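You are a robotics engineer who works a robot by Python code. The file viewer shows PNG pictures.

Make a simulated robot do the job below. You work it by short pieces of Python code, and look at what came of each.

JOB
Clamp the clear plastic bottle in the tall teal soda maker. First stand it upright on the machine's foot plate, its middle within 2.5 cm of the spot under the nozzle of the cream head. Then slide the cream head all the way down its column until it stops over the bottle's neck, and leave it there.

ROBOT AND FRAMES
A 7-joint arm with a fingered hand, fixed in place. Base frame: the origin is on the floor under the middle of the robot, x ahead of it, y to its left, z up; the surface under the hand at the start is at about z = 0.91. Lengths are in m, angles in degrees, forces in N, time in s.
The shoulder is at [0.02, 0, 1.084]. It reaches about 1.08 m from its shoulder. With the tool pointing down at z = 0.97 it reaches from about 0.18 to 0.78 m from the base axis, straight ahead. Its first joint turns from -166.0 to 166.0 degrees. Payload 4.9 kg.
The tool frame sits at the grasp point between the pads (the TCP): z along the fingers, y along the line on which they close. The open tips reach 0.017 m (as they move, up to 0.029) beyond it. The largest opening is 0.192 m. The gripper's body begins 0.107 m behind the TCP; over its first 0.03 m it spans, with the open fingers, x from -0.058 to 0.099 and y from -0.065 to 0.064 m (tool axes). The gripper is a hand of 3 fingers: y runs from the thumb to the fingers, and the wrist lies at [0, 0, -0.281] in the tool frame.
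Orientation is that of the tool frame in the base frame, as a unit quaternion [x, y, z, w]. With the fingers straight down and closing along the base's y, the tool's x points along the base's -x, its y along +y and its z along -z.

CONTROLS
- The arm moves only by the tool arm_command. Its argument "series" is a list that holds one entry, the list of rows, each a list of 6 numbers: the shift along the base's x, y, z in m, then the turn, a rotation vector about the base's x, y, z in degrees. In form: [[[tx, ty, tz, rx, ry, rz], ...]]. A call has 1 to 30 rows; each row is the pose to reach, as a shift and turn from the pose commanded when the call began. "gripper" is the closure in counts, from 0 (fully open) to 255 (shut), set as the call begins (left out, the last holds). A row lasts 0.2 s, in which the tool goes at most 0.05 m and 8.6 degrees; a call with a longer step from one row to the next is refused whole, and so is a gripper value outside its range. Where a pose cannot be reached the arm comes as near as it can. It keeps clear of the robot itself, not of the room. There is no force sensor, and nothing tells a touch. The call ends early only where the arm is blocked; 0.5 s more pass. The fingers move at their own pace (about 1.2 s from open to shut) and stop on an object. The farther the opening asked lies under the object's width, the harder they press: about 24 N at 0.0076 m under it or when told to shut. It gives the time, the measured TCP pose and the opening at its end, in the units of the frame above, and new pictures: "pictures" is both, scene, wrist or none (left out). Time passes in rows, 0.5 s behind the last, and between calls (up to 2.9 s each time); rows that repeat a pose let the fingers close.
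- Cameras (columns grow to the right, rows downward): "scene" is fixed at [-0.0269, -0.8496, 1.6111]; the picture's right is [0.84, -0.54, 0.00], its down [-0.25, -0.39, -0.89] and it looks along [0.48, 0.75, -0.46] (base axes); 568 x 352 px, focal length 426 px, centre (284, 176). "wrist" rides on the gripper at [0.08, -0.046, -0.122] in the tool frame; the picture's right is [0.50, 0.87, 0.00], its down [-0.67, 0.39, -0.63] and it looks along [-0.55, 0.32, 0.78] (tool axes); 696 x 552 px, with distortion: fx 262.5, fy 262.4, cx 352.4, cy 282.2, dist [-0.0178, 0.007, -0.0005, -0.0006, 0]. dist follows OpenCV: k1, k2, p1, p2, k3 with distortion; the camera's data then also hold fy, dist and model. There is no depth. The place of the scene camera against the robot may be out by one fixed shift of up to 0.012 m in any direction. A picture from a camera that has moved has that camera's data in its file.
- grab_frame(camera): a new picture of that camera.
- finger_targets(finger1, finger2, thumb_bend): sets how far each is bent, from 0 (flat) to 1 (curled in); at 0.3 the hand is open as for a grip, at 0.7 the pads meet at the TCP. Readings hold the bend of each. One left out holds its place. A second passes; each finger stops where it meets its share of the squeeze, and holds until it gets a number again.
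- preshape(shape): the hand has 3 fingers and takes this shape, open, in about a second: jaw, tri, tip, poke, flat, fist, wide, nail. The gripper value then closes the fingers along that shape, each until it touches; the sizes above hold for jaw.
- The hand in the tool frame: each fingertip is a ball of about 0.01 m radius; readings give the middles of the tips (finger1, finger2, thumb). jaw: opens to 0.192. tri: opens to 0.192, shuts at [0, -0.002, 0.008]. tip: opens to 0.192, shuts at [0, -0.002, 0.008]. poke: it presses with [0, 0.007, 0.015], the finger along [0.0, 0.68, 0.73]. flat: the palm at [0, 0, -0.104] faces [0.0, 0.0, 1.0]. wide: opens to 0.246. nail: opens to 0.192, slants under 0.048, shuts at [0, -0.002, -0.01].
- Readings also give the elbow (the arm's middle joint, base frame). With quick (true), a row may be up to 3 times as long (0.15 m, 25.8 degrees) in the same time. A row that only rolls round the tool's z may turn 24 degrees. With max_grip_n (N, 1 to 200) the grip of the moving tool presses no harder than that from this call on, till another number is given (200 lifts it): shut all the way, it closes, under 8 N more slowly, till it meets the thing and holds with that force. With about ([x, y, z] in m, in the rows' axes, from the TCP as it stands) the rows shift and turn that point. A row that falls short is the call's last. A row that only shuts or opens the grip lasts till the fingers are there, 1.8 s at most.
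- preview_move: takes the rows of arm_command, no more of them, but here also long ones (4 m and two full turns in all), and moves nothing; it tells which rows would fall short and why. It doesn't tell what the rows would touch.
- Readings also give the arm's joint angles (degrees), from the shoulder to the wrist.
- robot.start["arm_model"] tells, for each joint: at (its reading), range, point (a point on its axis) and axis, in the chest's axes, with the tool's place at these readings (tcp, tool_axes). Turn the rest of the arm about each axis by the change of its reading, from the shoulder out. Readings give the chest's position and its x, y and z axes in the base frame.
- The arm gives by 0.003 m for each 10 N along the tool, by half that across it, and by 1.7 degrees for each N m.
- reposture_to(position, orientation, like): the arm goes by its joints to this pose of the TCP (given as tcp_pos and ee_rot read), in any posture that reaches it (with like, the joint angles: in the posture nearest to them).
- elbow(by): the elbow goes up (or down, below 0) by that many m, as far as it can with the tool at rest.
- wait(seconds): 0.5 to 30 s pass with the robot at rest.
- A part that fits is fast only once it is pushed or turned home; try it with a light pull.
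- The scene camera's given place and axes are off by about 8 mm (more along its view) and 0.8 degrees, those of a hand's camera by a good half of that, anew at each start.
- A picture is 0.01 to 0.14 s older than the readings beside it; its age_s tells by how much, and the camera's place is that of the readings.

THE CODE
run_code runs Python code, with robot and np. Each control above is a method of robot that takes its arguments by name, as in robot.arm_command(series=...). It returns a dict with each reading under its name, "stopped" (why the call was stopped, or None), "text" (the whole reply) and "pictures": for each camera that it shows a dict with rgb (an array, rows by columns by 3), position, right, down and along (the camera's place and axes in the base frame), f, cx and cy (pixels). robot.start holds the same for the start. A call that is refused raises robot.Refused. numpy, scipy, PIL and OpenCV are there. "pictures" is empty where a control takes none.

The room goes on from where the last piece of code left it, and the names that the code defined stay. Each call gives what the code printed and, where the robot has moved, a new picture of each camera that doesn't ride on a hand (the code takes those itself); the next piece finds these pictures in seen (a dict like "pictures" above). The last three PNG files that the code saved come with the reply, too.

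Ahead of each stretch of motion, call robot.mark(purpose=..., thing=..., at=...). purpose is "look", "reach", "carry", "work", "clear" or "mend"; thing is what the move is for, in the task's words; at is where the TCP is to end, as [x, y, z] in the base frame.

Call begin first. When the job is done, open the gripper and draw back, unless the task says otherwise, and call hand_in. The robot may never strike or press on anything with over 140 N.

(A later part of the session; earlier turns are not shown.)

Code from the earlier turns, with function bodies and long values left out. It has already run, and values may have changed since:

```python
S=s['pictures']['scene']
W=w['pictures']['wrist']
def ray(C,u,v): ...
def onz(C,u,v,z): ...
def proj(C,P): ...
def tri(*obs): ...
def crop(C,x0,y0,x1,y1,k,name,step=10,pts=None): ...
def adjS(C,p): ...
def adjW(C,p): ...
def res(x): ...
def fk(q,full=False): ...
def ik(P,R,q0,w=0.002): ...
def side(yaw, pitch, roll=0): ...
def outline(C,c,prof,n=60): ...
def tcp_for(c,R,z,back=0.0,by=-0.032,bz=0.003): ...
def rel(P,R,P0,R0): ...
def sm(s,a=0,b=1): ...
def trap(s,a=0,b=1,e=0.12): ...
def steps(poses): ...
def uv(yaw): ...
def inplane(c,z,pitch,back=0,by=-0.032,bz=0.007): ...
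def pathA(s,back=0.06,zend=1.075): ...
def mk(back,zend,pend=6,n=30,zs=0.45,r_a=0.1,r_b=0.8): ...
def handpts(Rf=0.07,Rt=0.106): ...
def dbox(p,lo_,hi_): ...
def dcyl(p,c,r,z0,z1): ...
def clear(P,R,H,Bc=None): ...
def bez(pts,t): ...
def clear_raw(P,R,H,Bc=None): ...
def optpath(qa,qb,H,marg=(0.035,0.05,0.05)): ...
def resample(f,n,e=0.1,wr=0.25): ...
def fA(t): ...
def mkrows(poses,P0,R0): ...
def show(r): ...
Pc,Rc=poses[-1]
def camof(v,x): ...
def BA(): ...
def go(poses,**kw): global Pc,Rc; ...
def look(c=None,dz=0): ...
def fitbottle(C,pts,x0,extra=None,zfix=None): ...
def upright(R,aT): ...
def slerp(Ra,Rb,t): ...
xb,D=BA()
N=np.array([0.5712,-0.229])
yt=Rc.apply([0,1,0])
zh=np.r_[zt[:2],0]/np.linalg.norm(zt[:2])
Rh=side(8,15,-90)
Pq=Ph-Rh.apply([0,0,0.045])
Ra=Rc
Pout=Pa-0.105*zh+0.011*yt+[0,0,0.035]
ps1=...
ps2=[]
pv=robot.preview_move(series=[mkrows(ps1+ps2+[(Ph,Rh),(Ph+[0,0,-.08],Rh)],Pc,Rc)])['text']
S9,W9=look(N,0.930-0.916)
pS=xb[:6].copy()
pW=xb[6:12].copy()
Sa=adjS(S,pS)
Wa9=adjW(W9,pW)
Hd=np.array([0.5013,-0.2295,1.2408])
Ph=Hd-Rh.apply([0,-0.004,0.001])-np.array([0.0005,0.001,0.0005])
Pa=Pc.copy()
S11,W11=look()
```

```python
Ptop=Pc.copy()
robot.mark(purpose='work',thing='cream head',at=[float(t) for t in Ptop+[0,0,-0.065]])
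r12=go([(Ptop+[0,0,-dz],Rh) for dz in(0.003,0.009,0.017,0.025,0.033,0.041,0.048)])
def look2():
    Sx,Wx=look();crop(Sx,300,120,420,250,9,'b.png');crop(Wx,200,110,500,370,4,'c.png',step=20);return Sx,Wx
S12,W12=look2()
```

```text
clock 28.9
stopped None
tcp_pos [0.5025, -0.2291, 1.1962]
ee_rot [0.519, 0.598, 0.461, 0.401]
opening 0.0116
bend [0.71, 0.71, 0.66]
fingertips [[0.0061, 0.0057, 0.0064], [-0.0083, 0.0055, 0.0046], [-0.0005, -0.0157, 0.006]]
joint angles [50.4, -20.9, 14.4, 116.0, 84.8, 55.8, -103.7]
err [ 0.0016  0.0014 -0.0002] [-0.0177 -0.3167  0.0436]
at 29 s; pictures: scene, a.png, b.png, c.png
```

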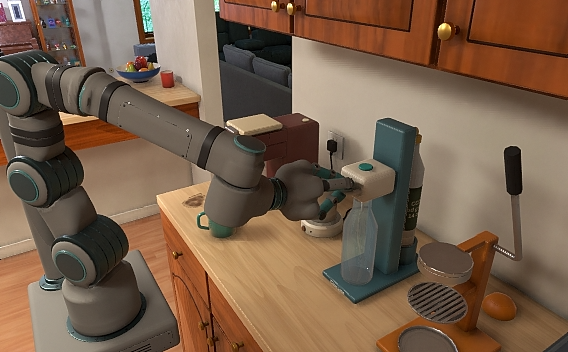

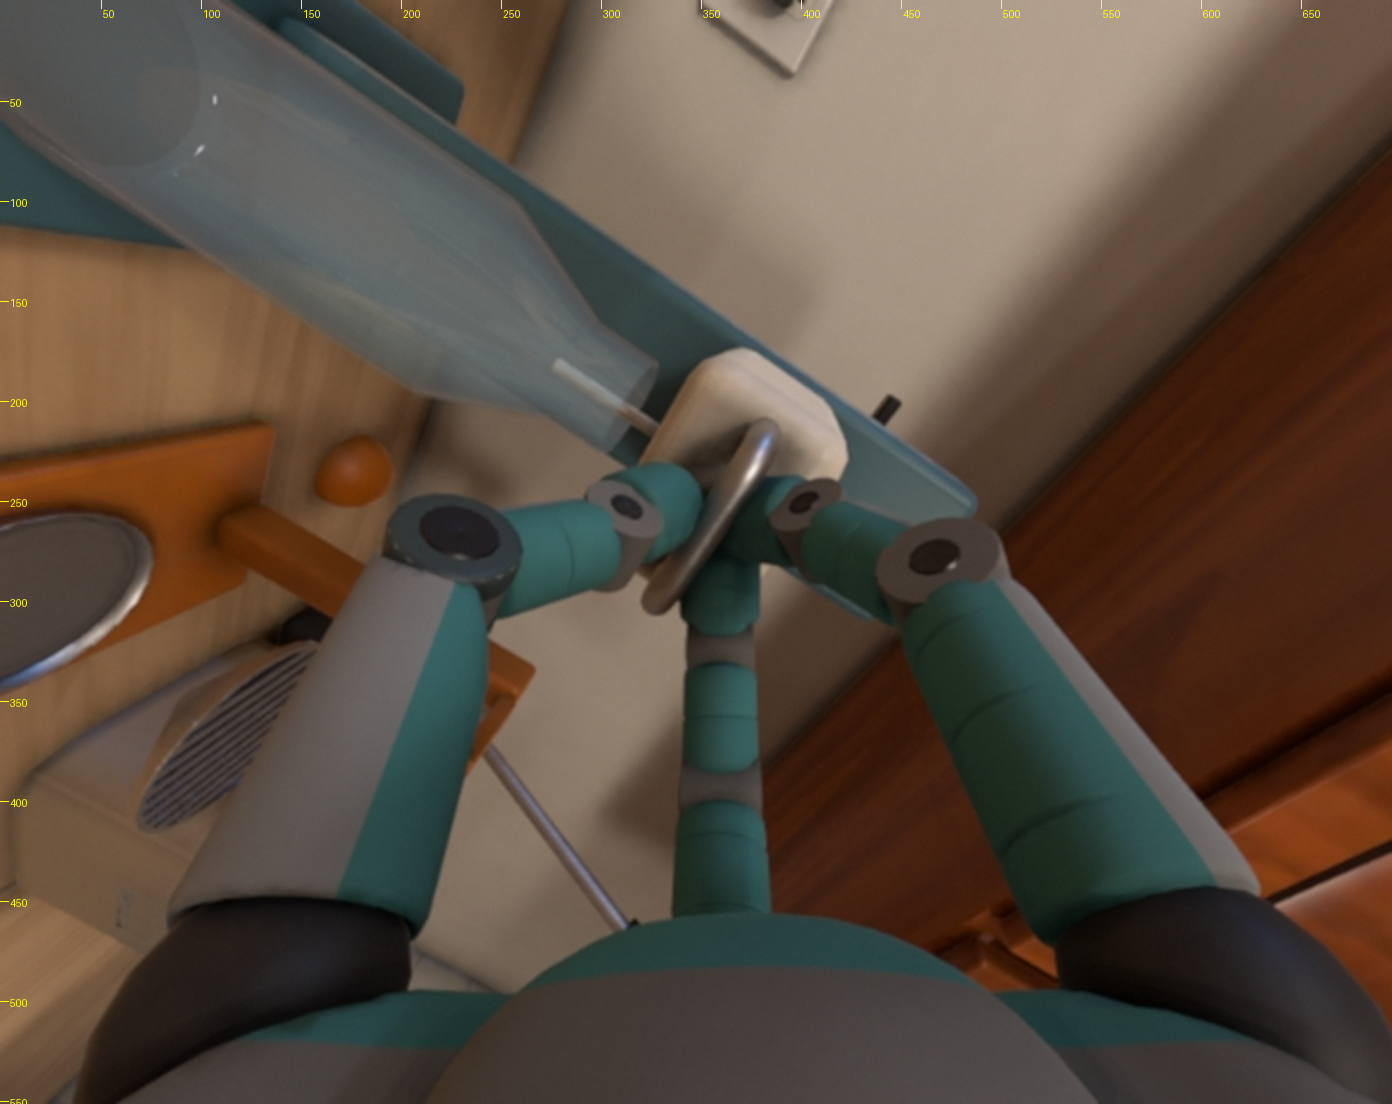

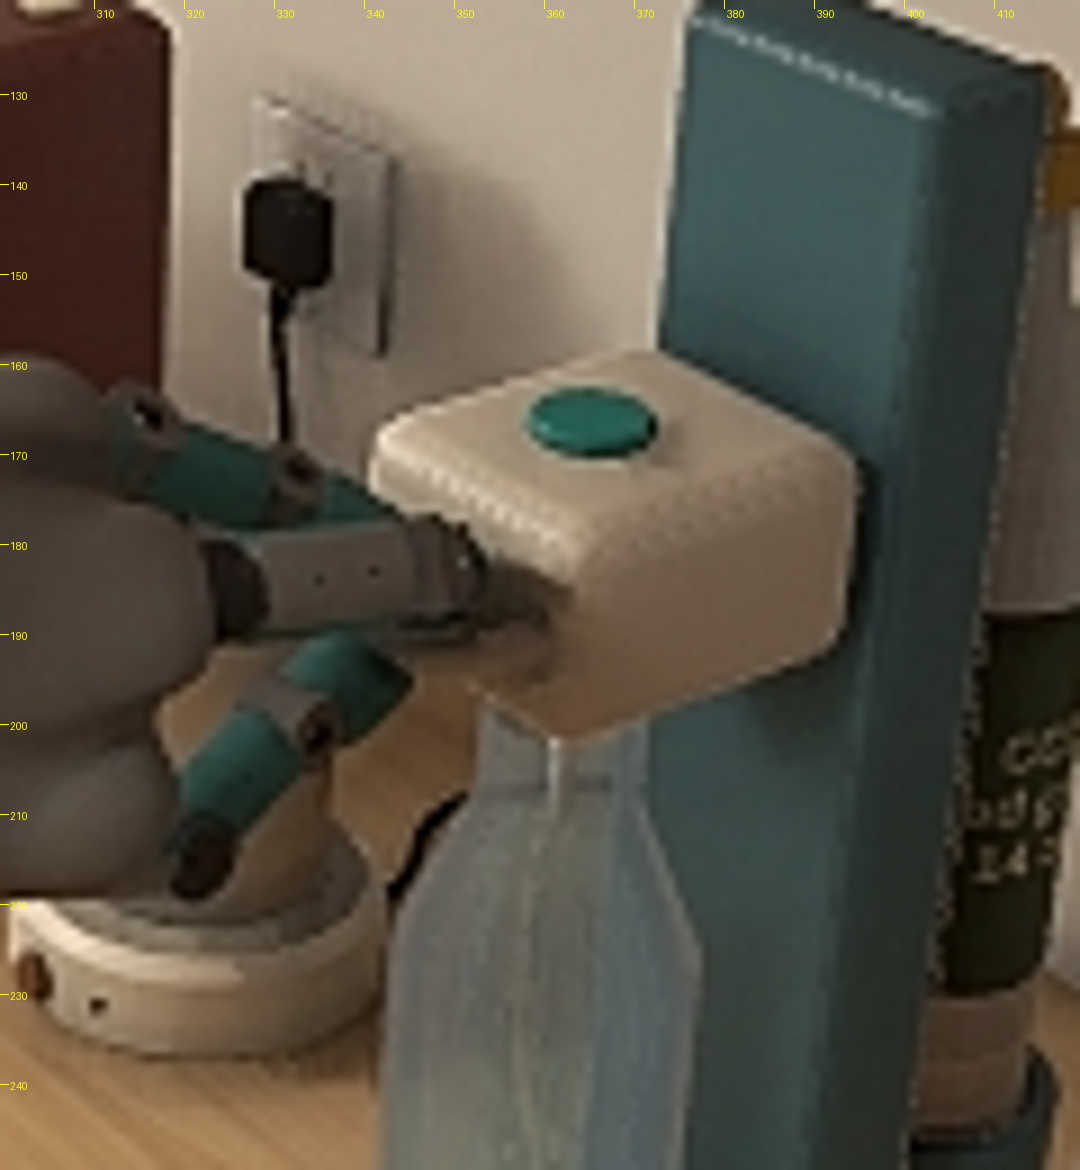

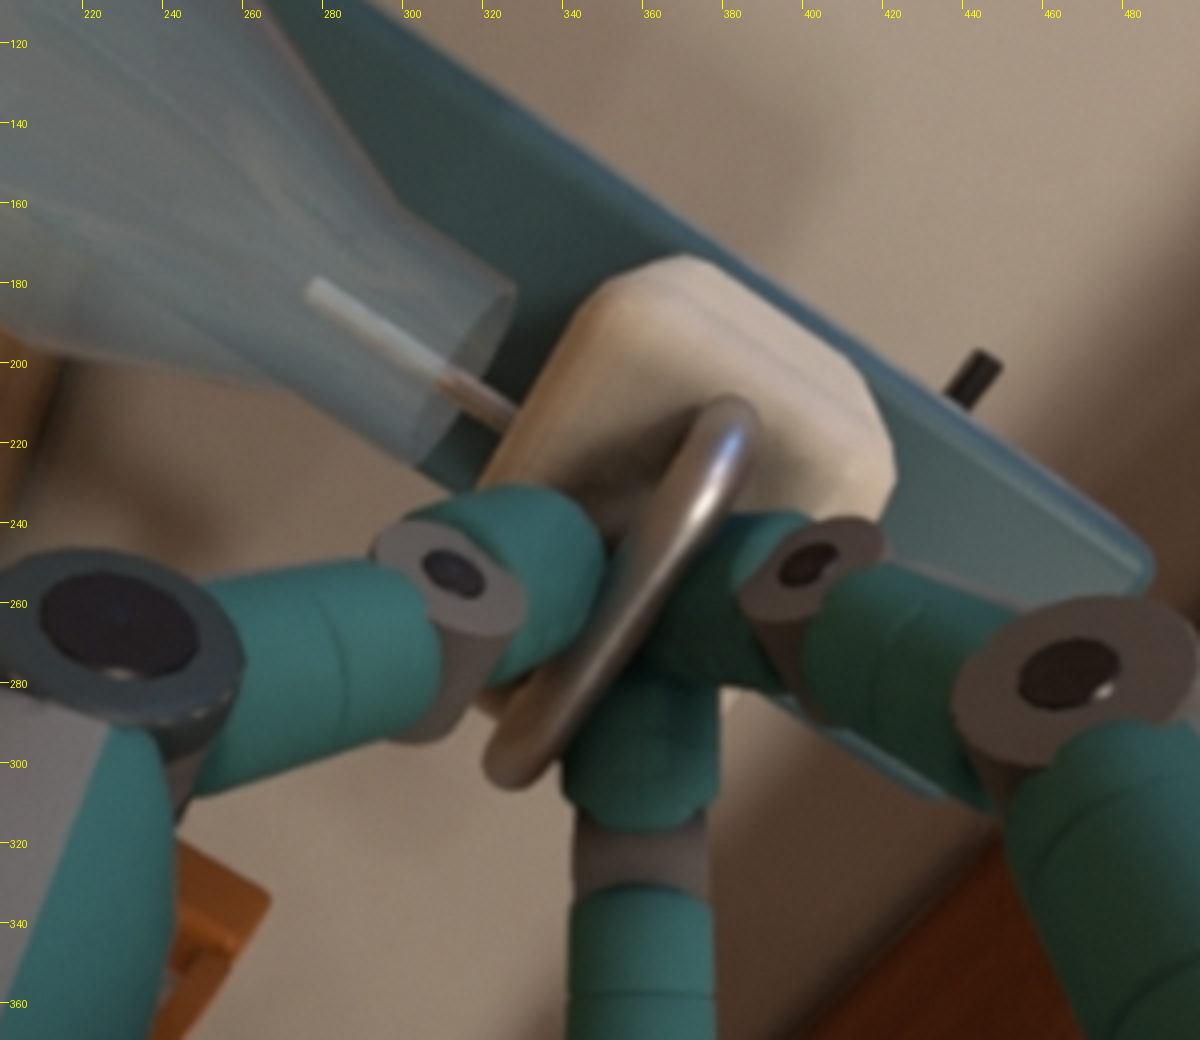

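```python
def btn(Sx):
    im=Sx['rgb'].astype(float)[135:195,352:380];m=(im[...,1]-im[...,0]>45)&(im[...,1]>im[...,2]+3)
    from scipy import ndimage
    l,n=ndimage.label(m);k=1+np.argmax([(l==i+1).sum() for i in range(n)]);v,u=ndimage.center_of_mass(l==k);u+=352;v+=135
    o,d=ray(Sa,u,v);t=((N-o[:2])@d[:2])/(d[:2]@d[:2]);return round(u,2),round(v,2),round((o+t*d)[2],4)
print(btn(S11),btn(S12))
r13=go([(Ptop+[0,0,-dz],Rh) for dz in(0.054,0.060,0.065)])
S13,W13=look2();print(btn(S13))
```

```text
(np.float64(366.24), np.float64(146.44), np.float64(1.2725)) (np.float64(365.0), np.float64(166.5), np.float64(1.2254))
clock 29.9
stopped None
tcp_pos [0.5025, -0.2296, 1.1815]
ee_rot [0.519, 0.598, 0.461, 0.401]
opening 0.0116
bend [0.71, 0.71, 0.66]
fingertips [[0.0061, 0.0057, 0.0064], [-0.0083, 0.0055, 0.0046], [0.0, -0.0161, 0.0052]]
joint angles [50.7, -18.0, 11.7, 118.7, 86.7, 55.9, -107.3]
err [0.0016 0.0009 0.0021] [-0.0177 -0.3167  0.0436]
(np.float64(364.21), np.float64(173.13), np.float64(1.2093))
at 30 s; pictures: scene, a.png, b.png, c.png
```

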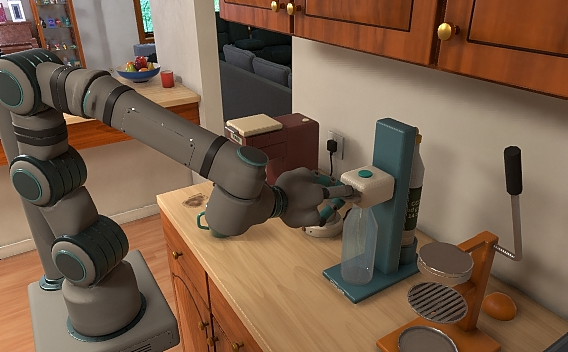

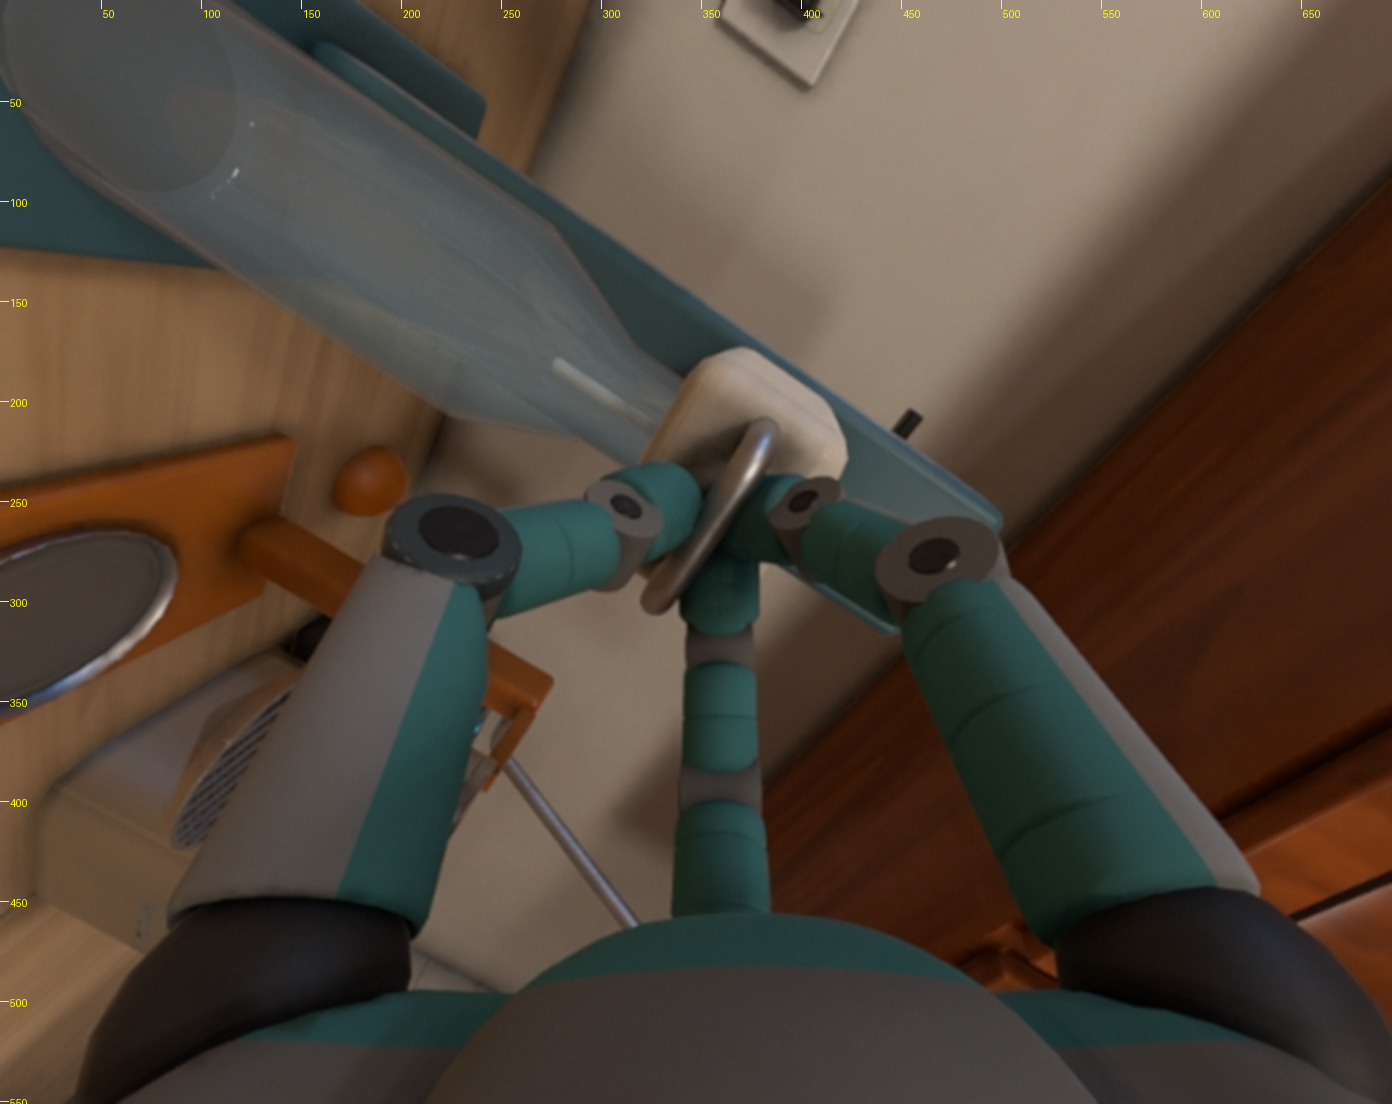

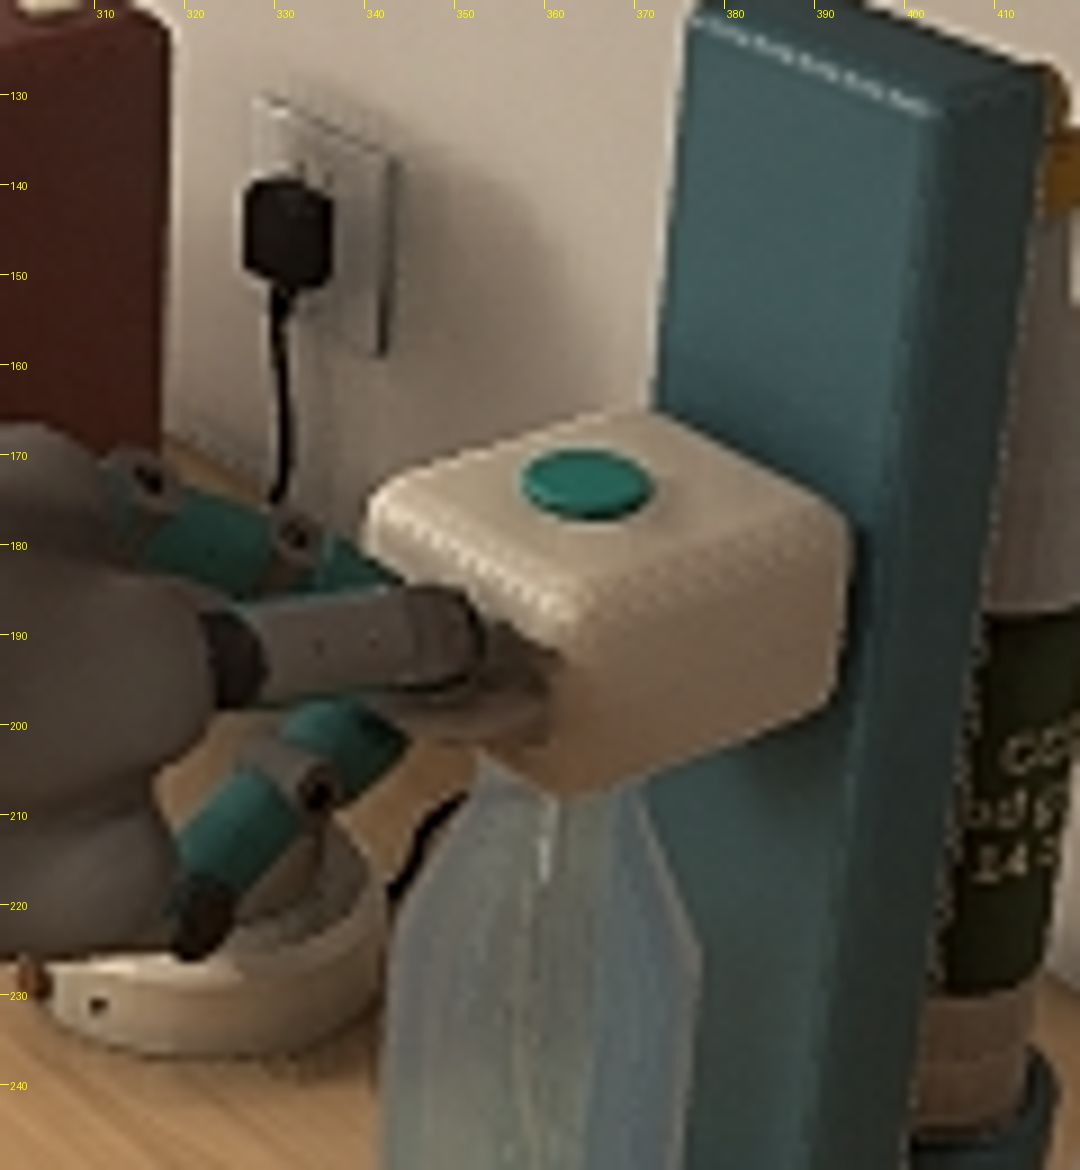

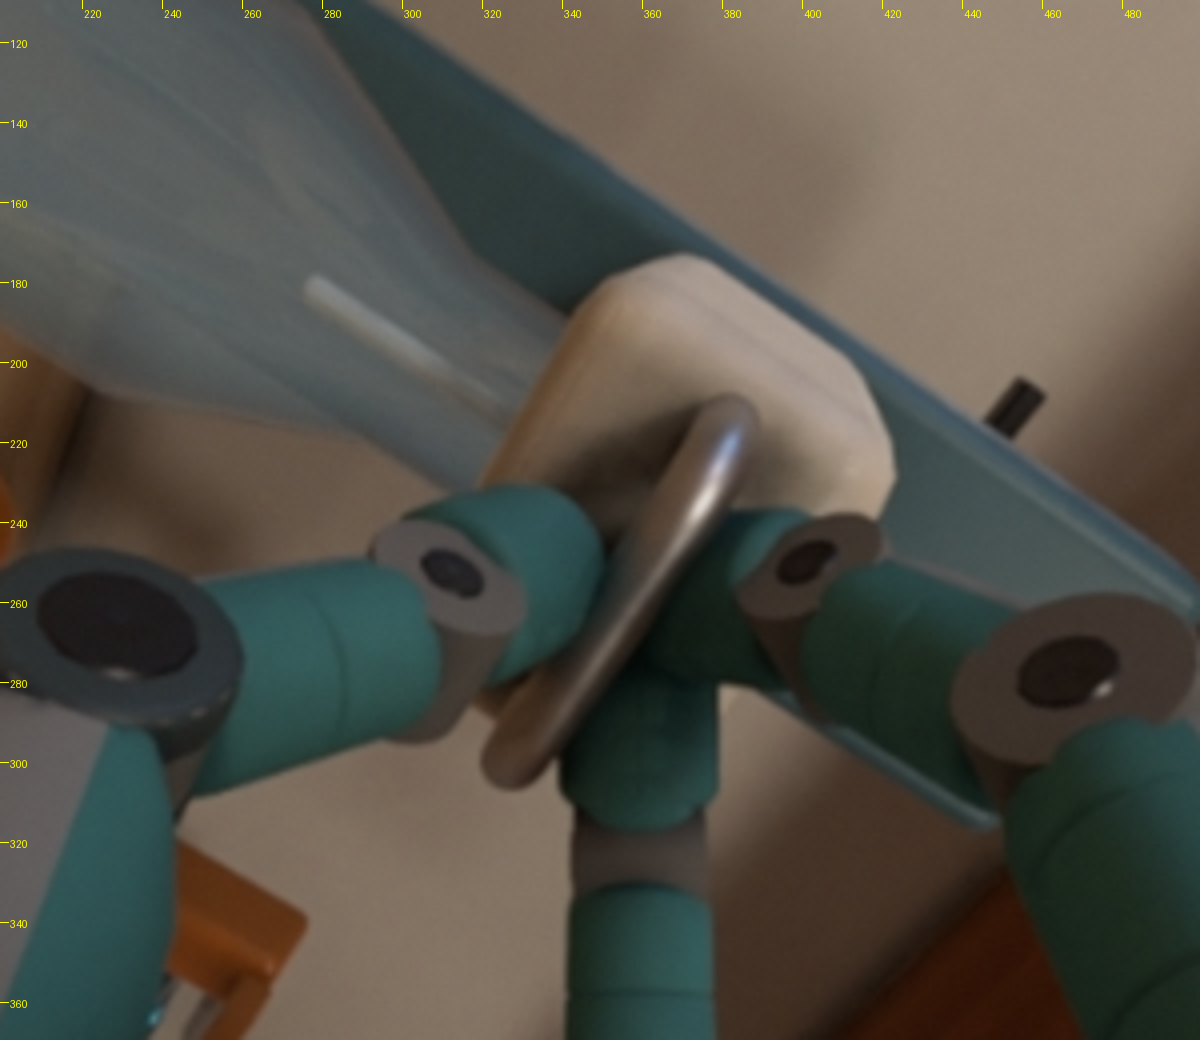

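```python
r14=go([(Ptop+[0,0,-dz],Rh) for dz in(0.068,0.071)])
S14,W14=look2();print(btn(S14))
```

```text
clock 30.8
stopped None
tcp_pos [0.5036, -0.2298, 1.1785]
ee_rot [0.517, 0.598, 0.461, 0.402]
opening 0.0116
bend [0.7, 0.71, 0.66]
fingertips [[0.006, 0.0069, 0.0073], [-0.0061, 0.0067, 0.0046], [0.0001, -0.0139, 0.006]]
joint angles [50.9, -17.9, 12.0, 118.7, 87.3, 56.1, -108.1]
err [0.0027 0.0007 0.0051] [-0.169  -0.4909  0.1282]
(np.float64(364.04), np.float64(173.18), np.float64(1.2091))
at 31 s; pictures: scene, a.png, b.png, c.png
```

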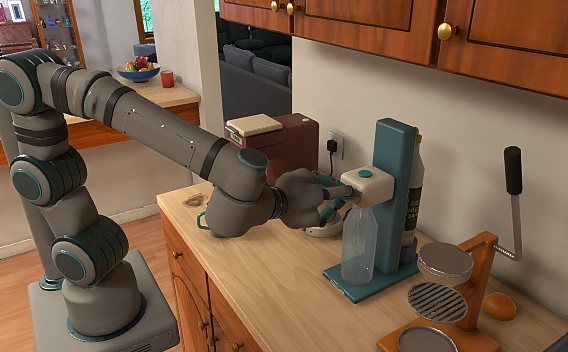

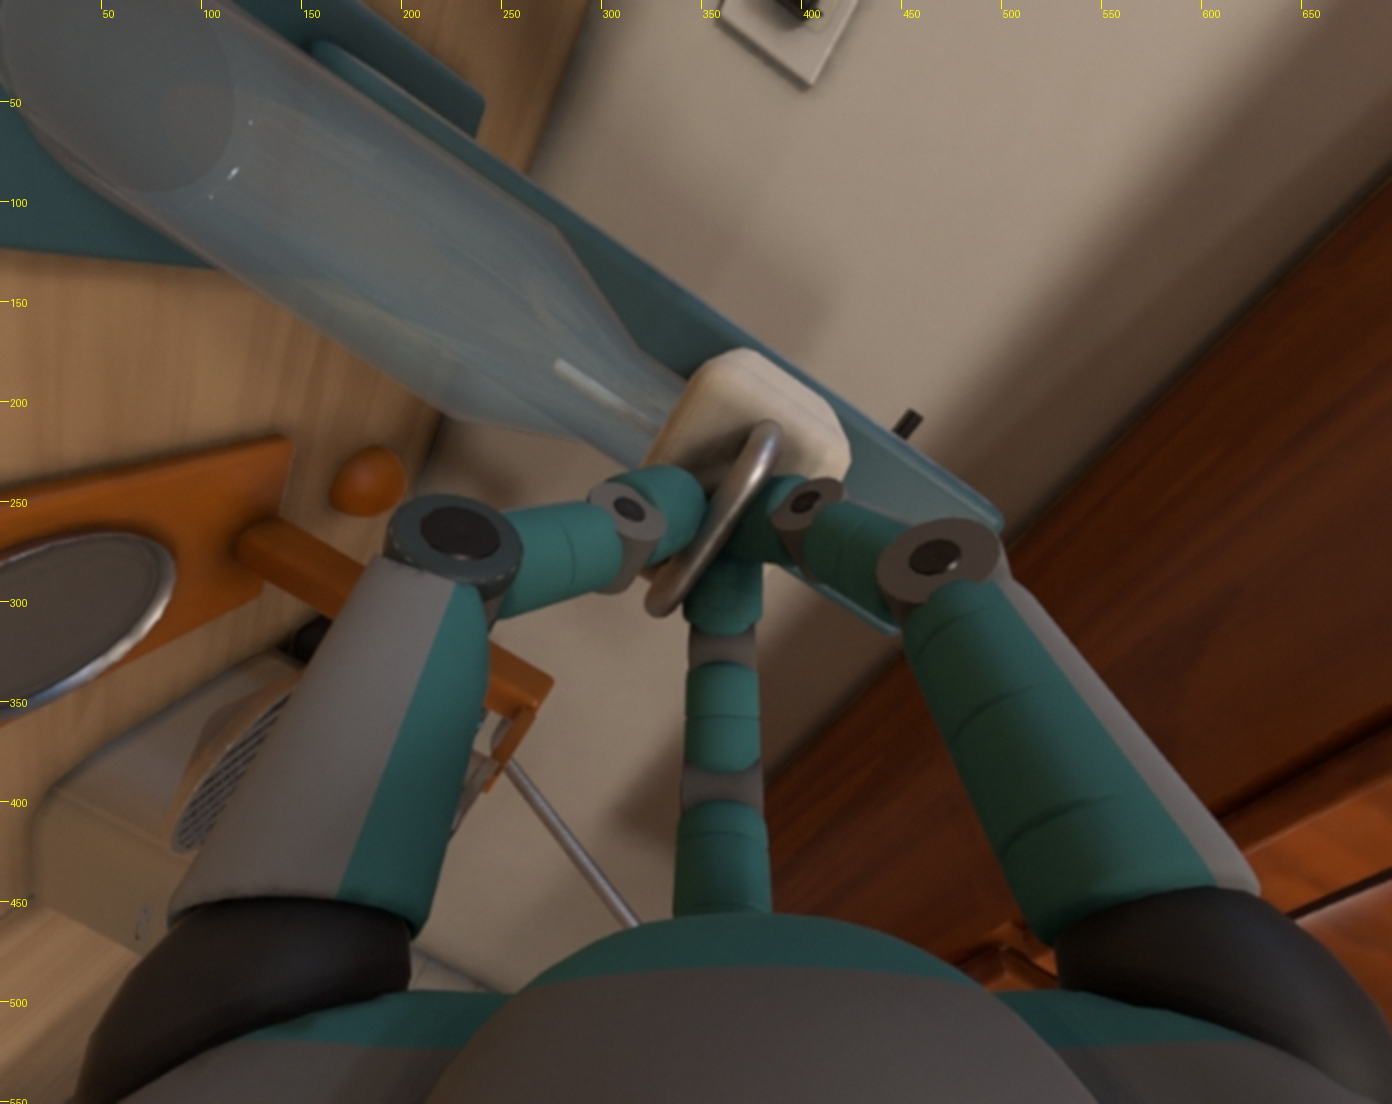

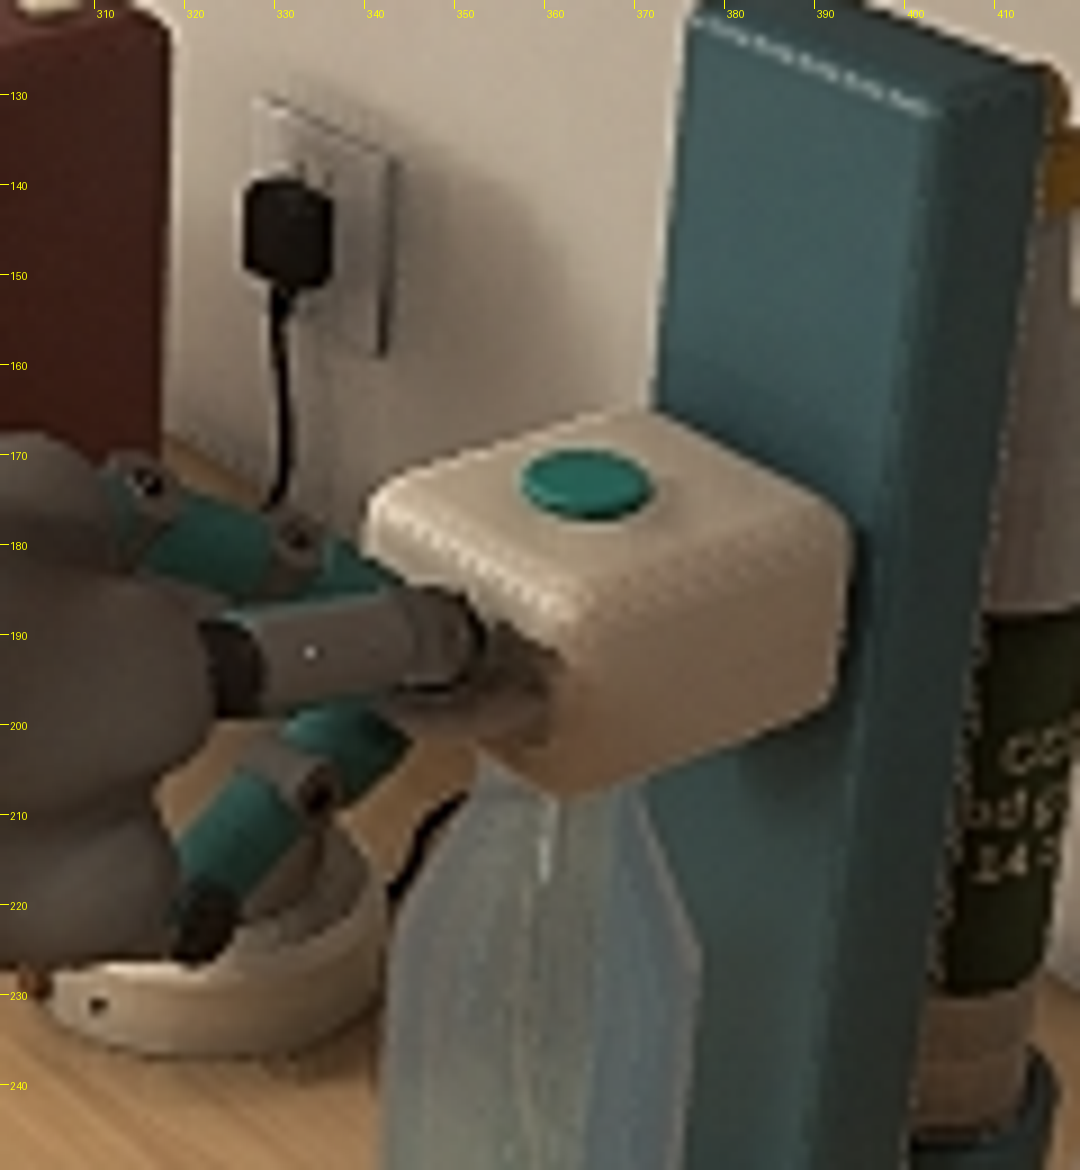

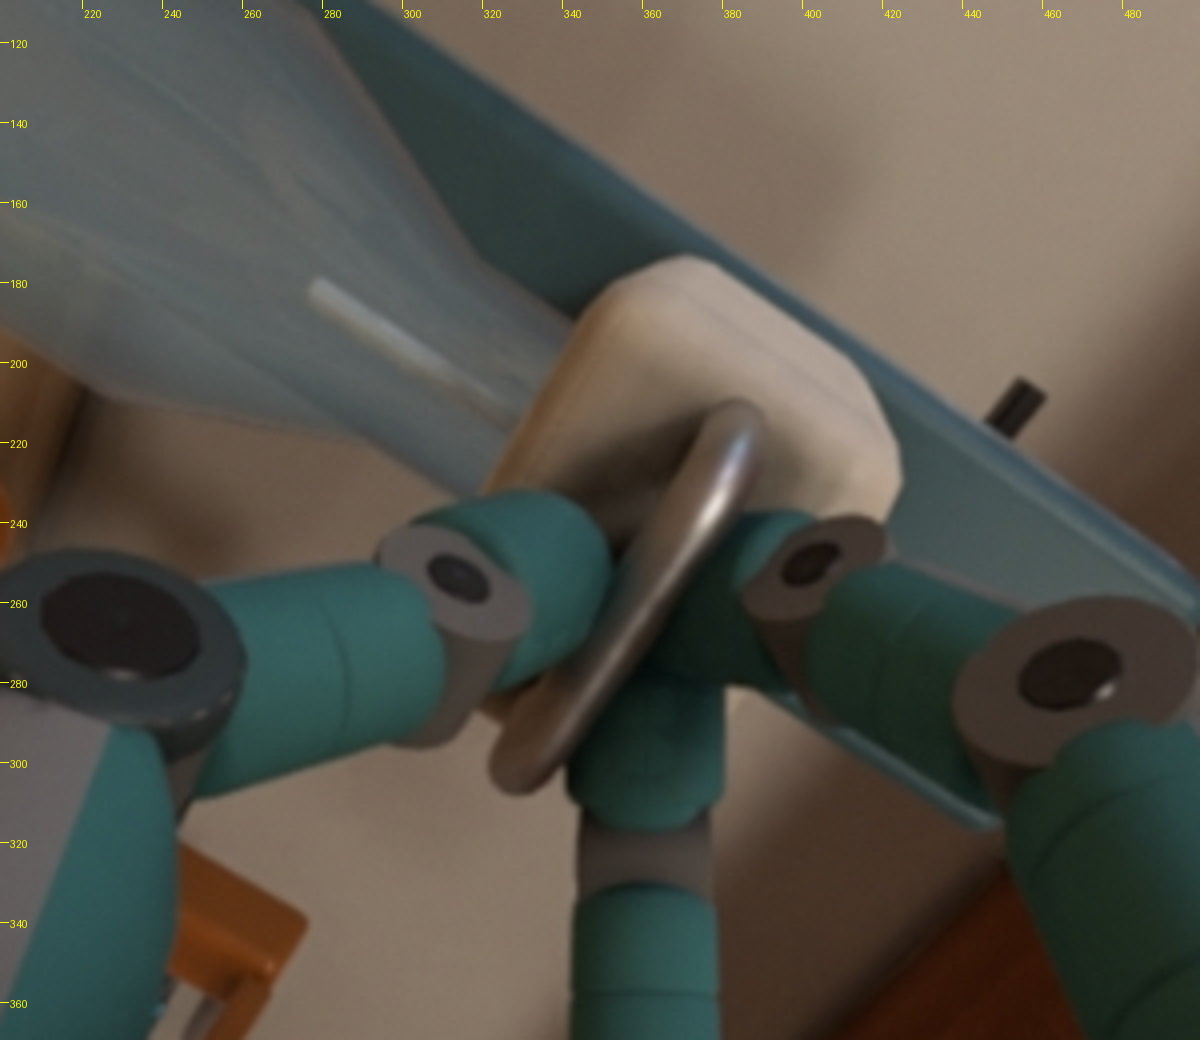

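```python
Pa=Pc+[0,0,0.005];zt=Rh.apply([0,0,1])
Pe=Pa-0.095*zt+[0,-0.025,0];Re=side(14,15,-90)
ps=[]
for s_ in np.linspace(0,1,8)[1:]:
    t=float(sm(s_));ps.append((bez([Pa-0.03*zt,Pa-0.065*zt,Pe],t),slerp(Rh,Re,t)))
first=[(Pa,Rh),(Pa-0.008*zt,Rh),(Pa-0.02*zt,Rh),(Pa-0.03*zt,Rh)]
pv=robot.preview_move(series=[mkrows(first+ps,Pc,Rc)])['text'];print(pv)
assert pv.startswith('every')
robot.mark(purpose='clear',thing='cream head',at=[float(t) for t in Pe])
r15=go([(Pc,Rh)],gripper=170)
assert r15['opening']>0.045
r16=go(first)
r17=go(ps,gripper=0)
S17,W17=look(N,0.930-0.916);print(btn(S17))
crop(S17,310,110,440,310,6,'c.png')
```

```text
every row is in reach
fingertips at the last pose, as now bent (base frame): [[0.417, -0.259, 1.209], [0.418, -0.272, 1.209], [0.411, -0.267, 1.189]]
clock 32.7
stopped None
tcp_pos [0.5008, -0.2291, 1.1734]
ee_rot [0.521, 0.599, 0.459, 0.4]
opening 0.0617
bend [0.57, 0.58, 0.57]
fingertips [[0.0365, 0.0208, 0.007], [-0.0339, 0.0197, 0.0078], [0.0002, -0.0411, 0.0079]]
joint angles [51.1, -18.0, 12.3, 119.1, 87.2, 56.1, -108.4]
err [-0.0001  0.0014 -0.    ] [-0.0564  0.0222 -0.0729]
clock 34.0
stopped None
tcp_pos [0.473, -0.2327, 1.1876]
ee_rot [0.52, 0.599, 0.459, 0.4]
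opening 0.0634
bend [0.57, 0.57, 0.57]
fingertips [[0.0365, 0.0208, 0.007], [-0.0366, 0.0217, 0.008], [0.0002, -0.0411, 0.0079]]
joint angles [54.6, -20.8, 11.3, 120.5, 84.5, 59.5, -106.0]
err [0.0008 0.0018 0.0014] [-0.1022 -0.0304 -0.0043]
clock 35.8
stopped None
tcp_pos [0.4106, -0.2678, 1.2045]
ee_rot [0.49, 0.625, 0.478, 0.376]
opening 0.192
bend [0.3, 0.3, 0.3]
fingertips [[0.0911, 0.053, 0.0082], [-0.09, 0.053, 0.008], [0.0001, -0.1059, 0.0084]]
joint angles [66.9, -17.3, 11.0, 115.3, 78.3, 76.7, -106.5]
err [0.0006 0.0005 0.0015] [-0.1137  0.0877 -0.2614]
(np.float64(364.26), np.float64(173.17), np.float64(1.2092))
at 36 s; pictures: scene, a.png, b.png, c.png
```

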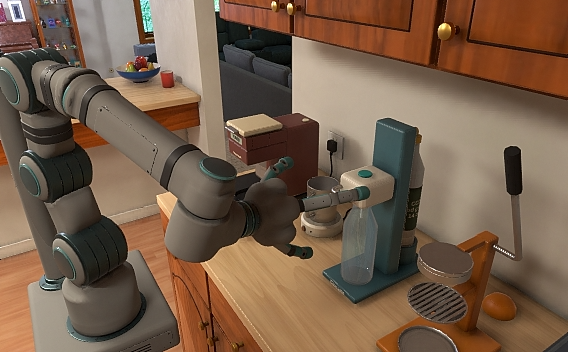

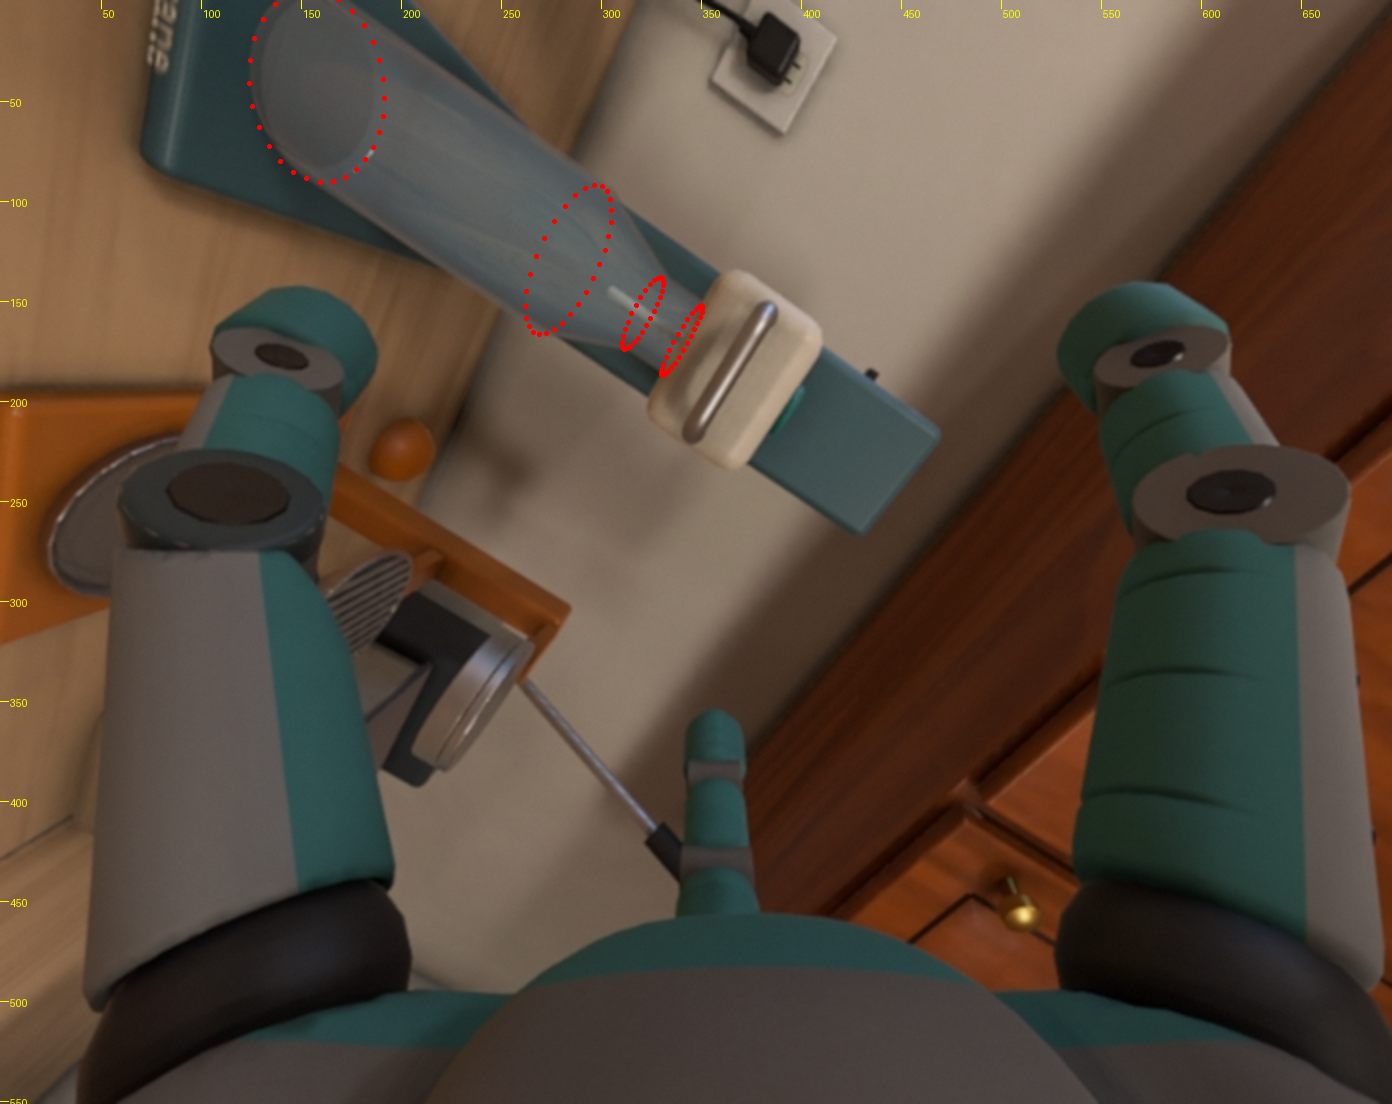

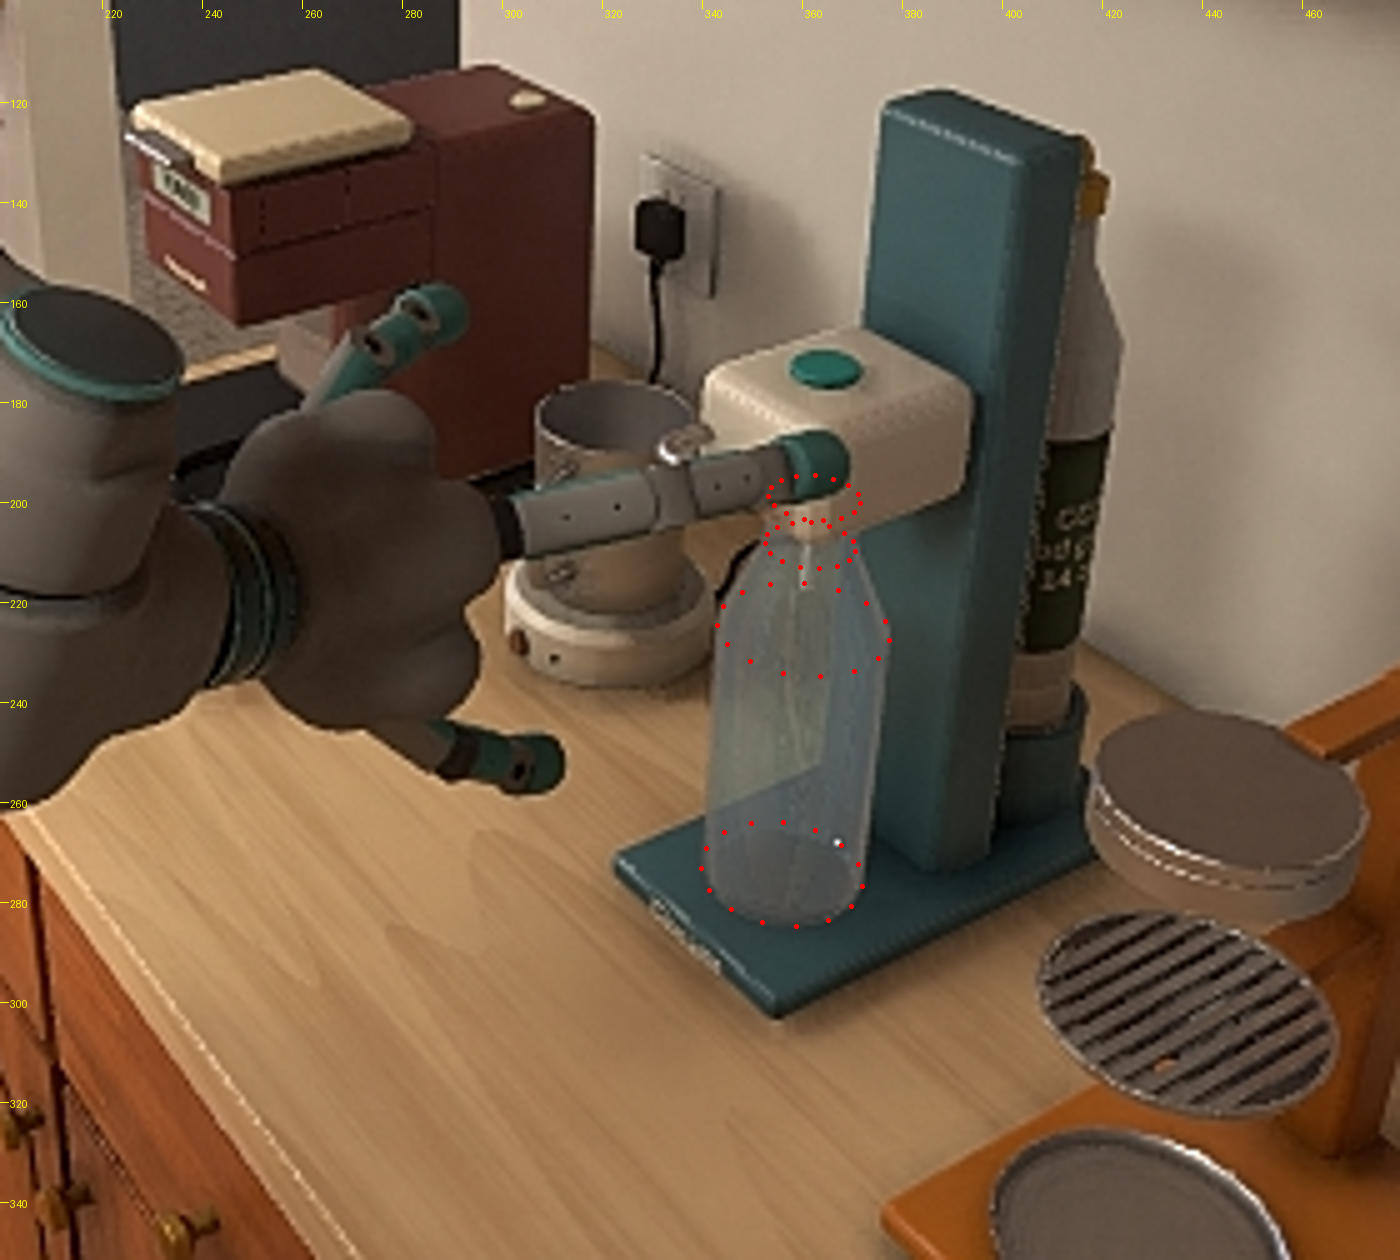

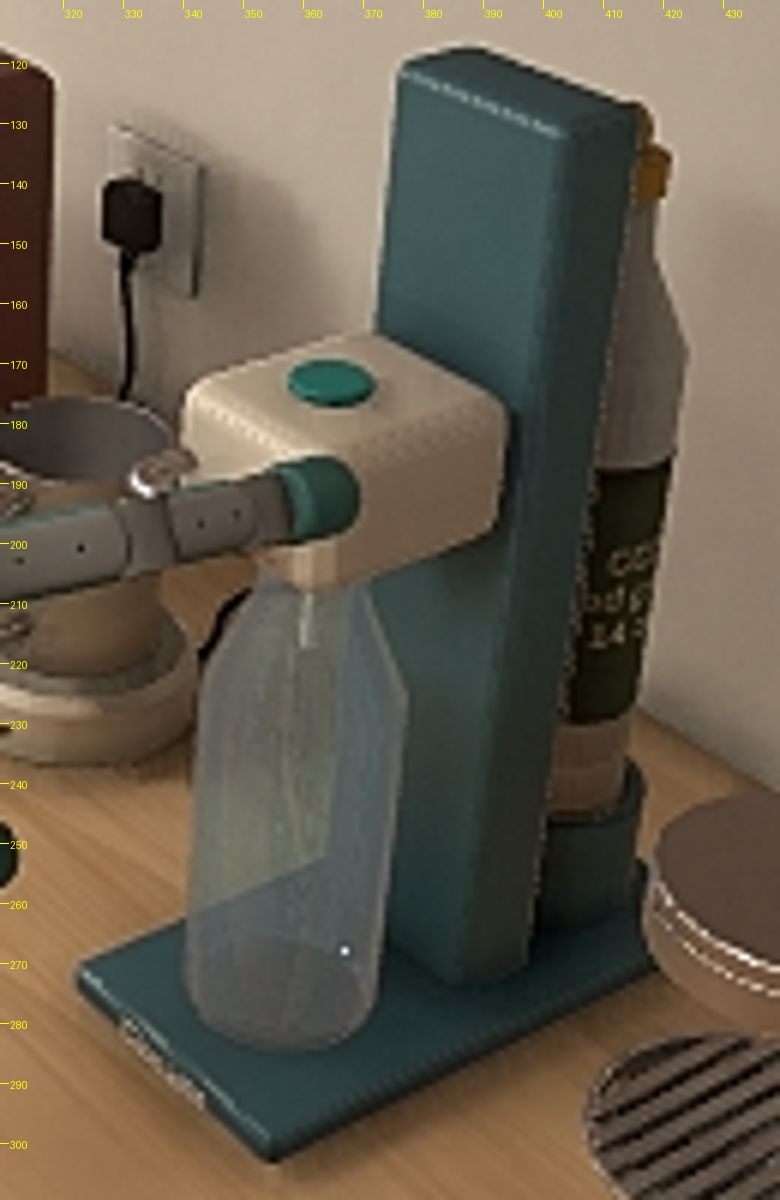

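Request:
hand_in()

```text
Handed in.
```

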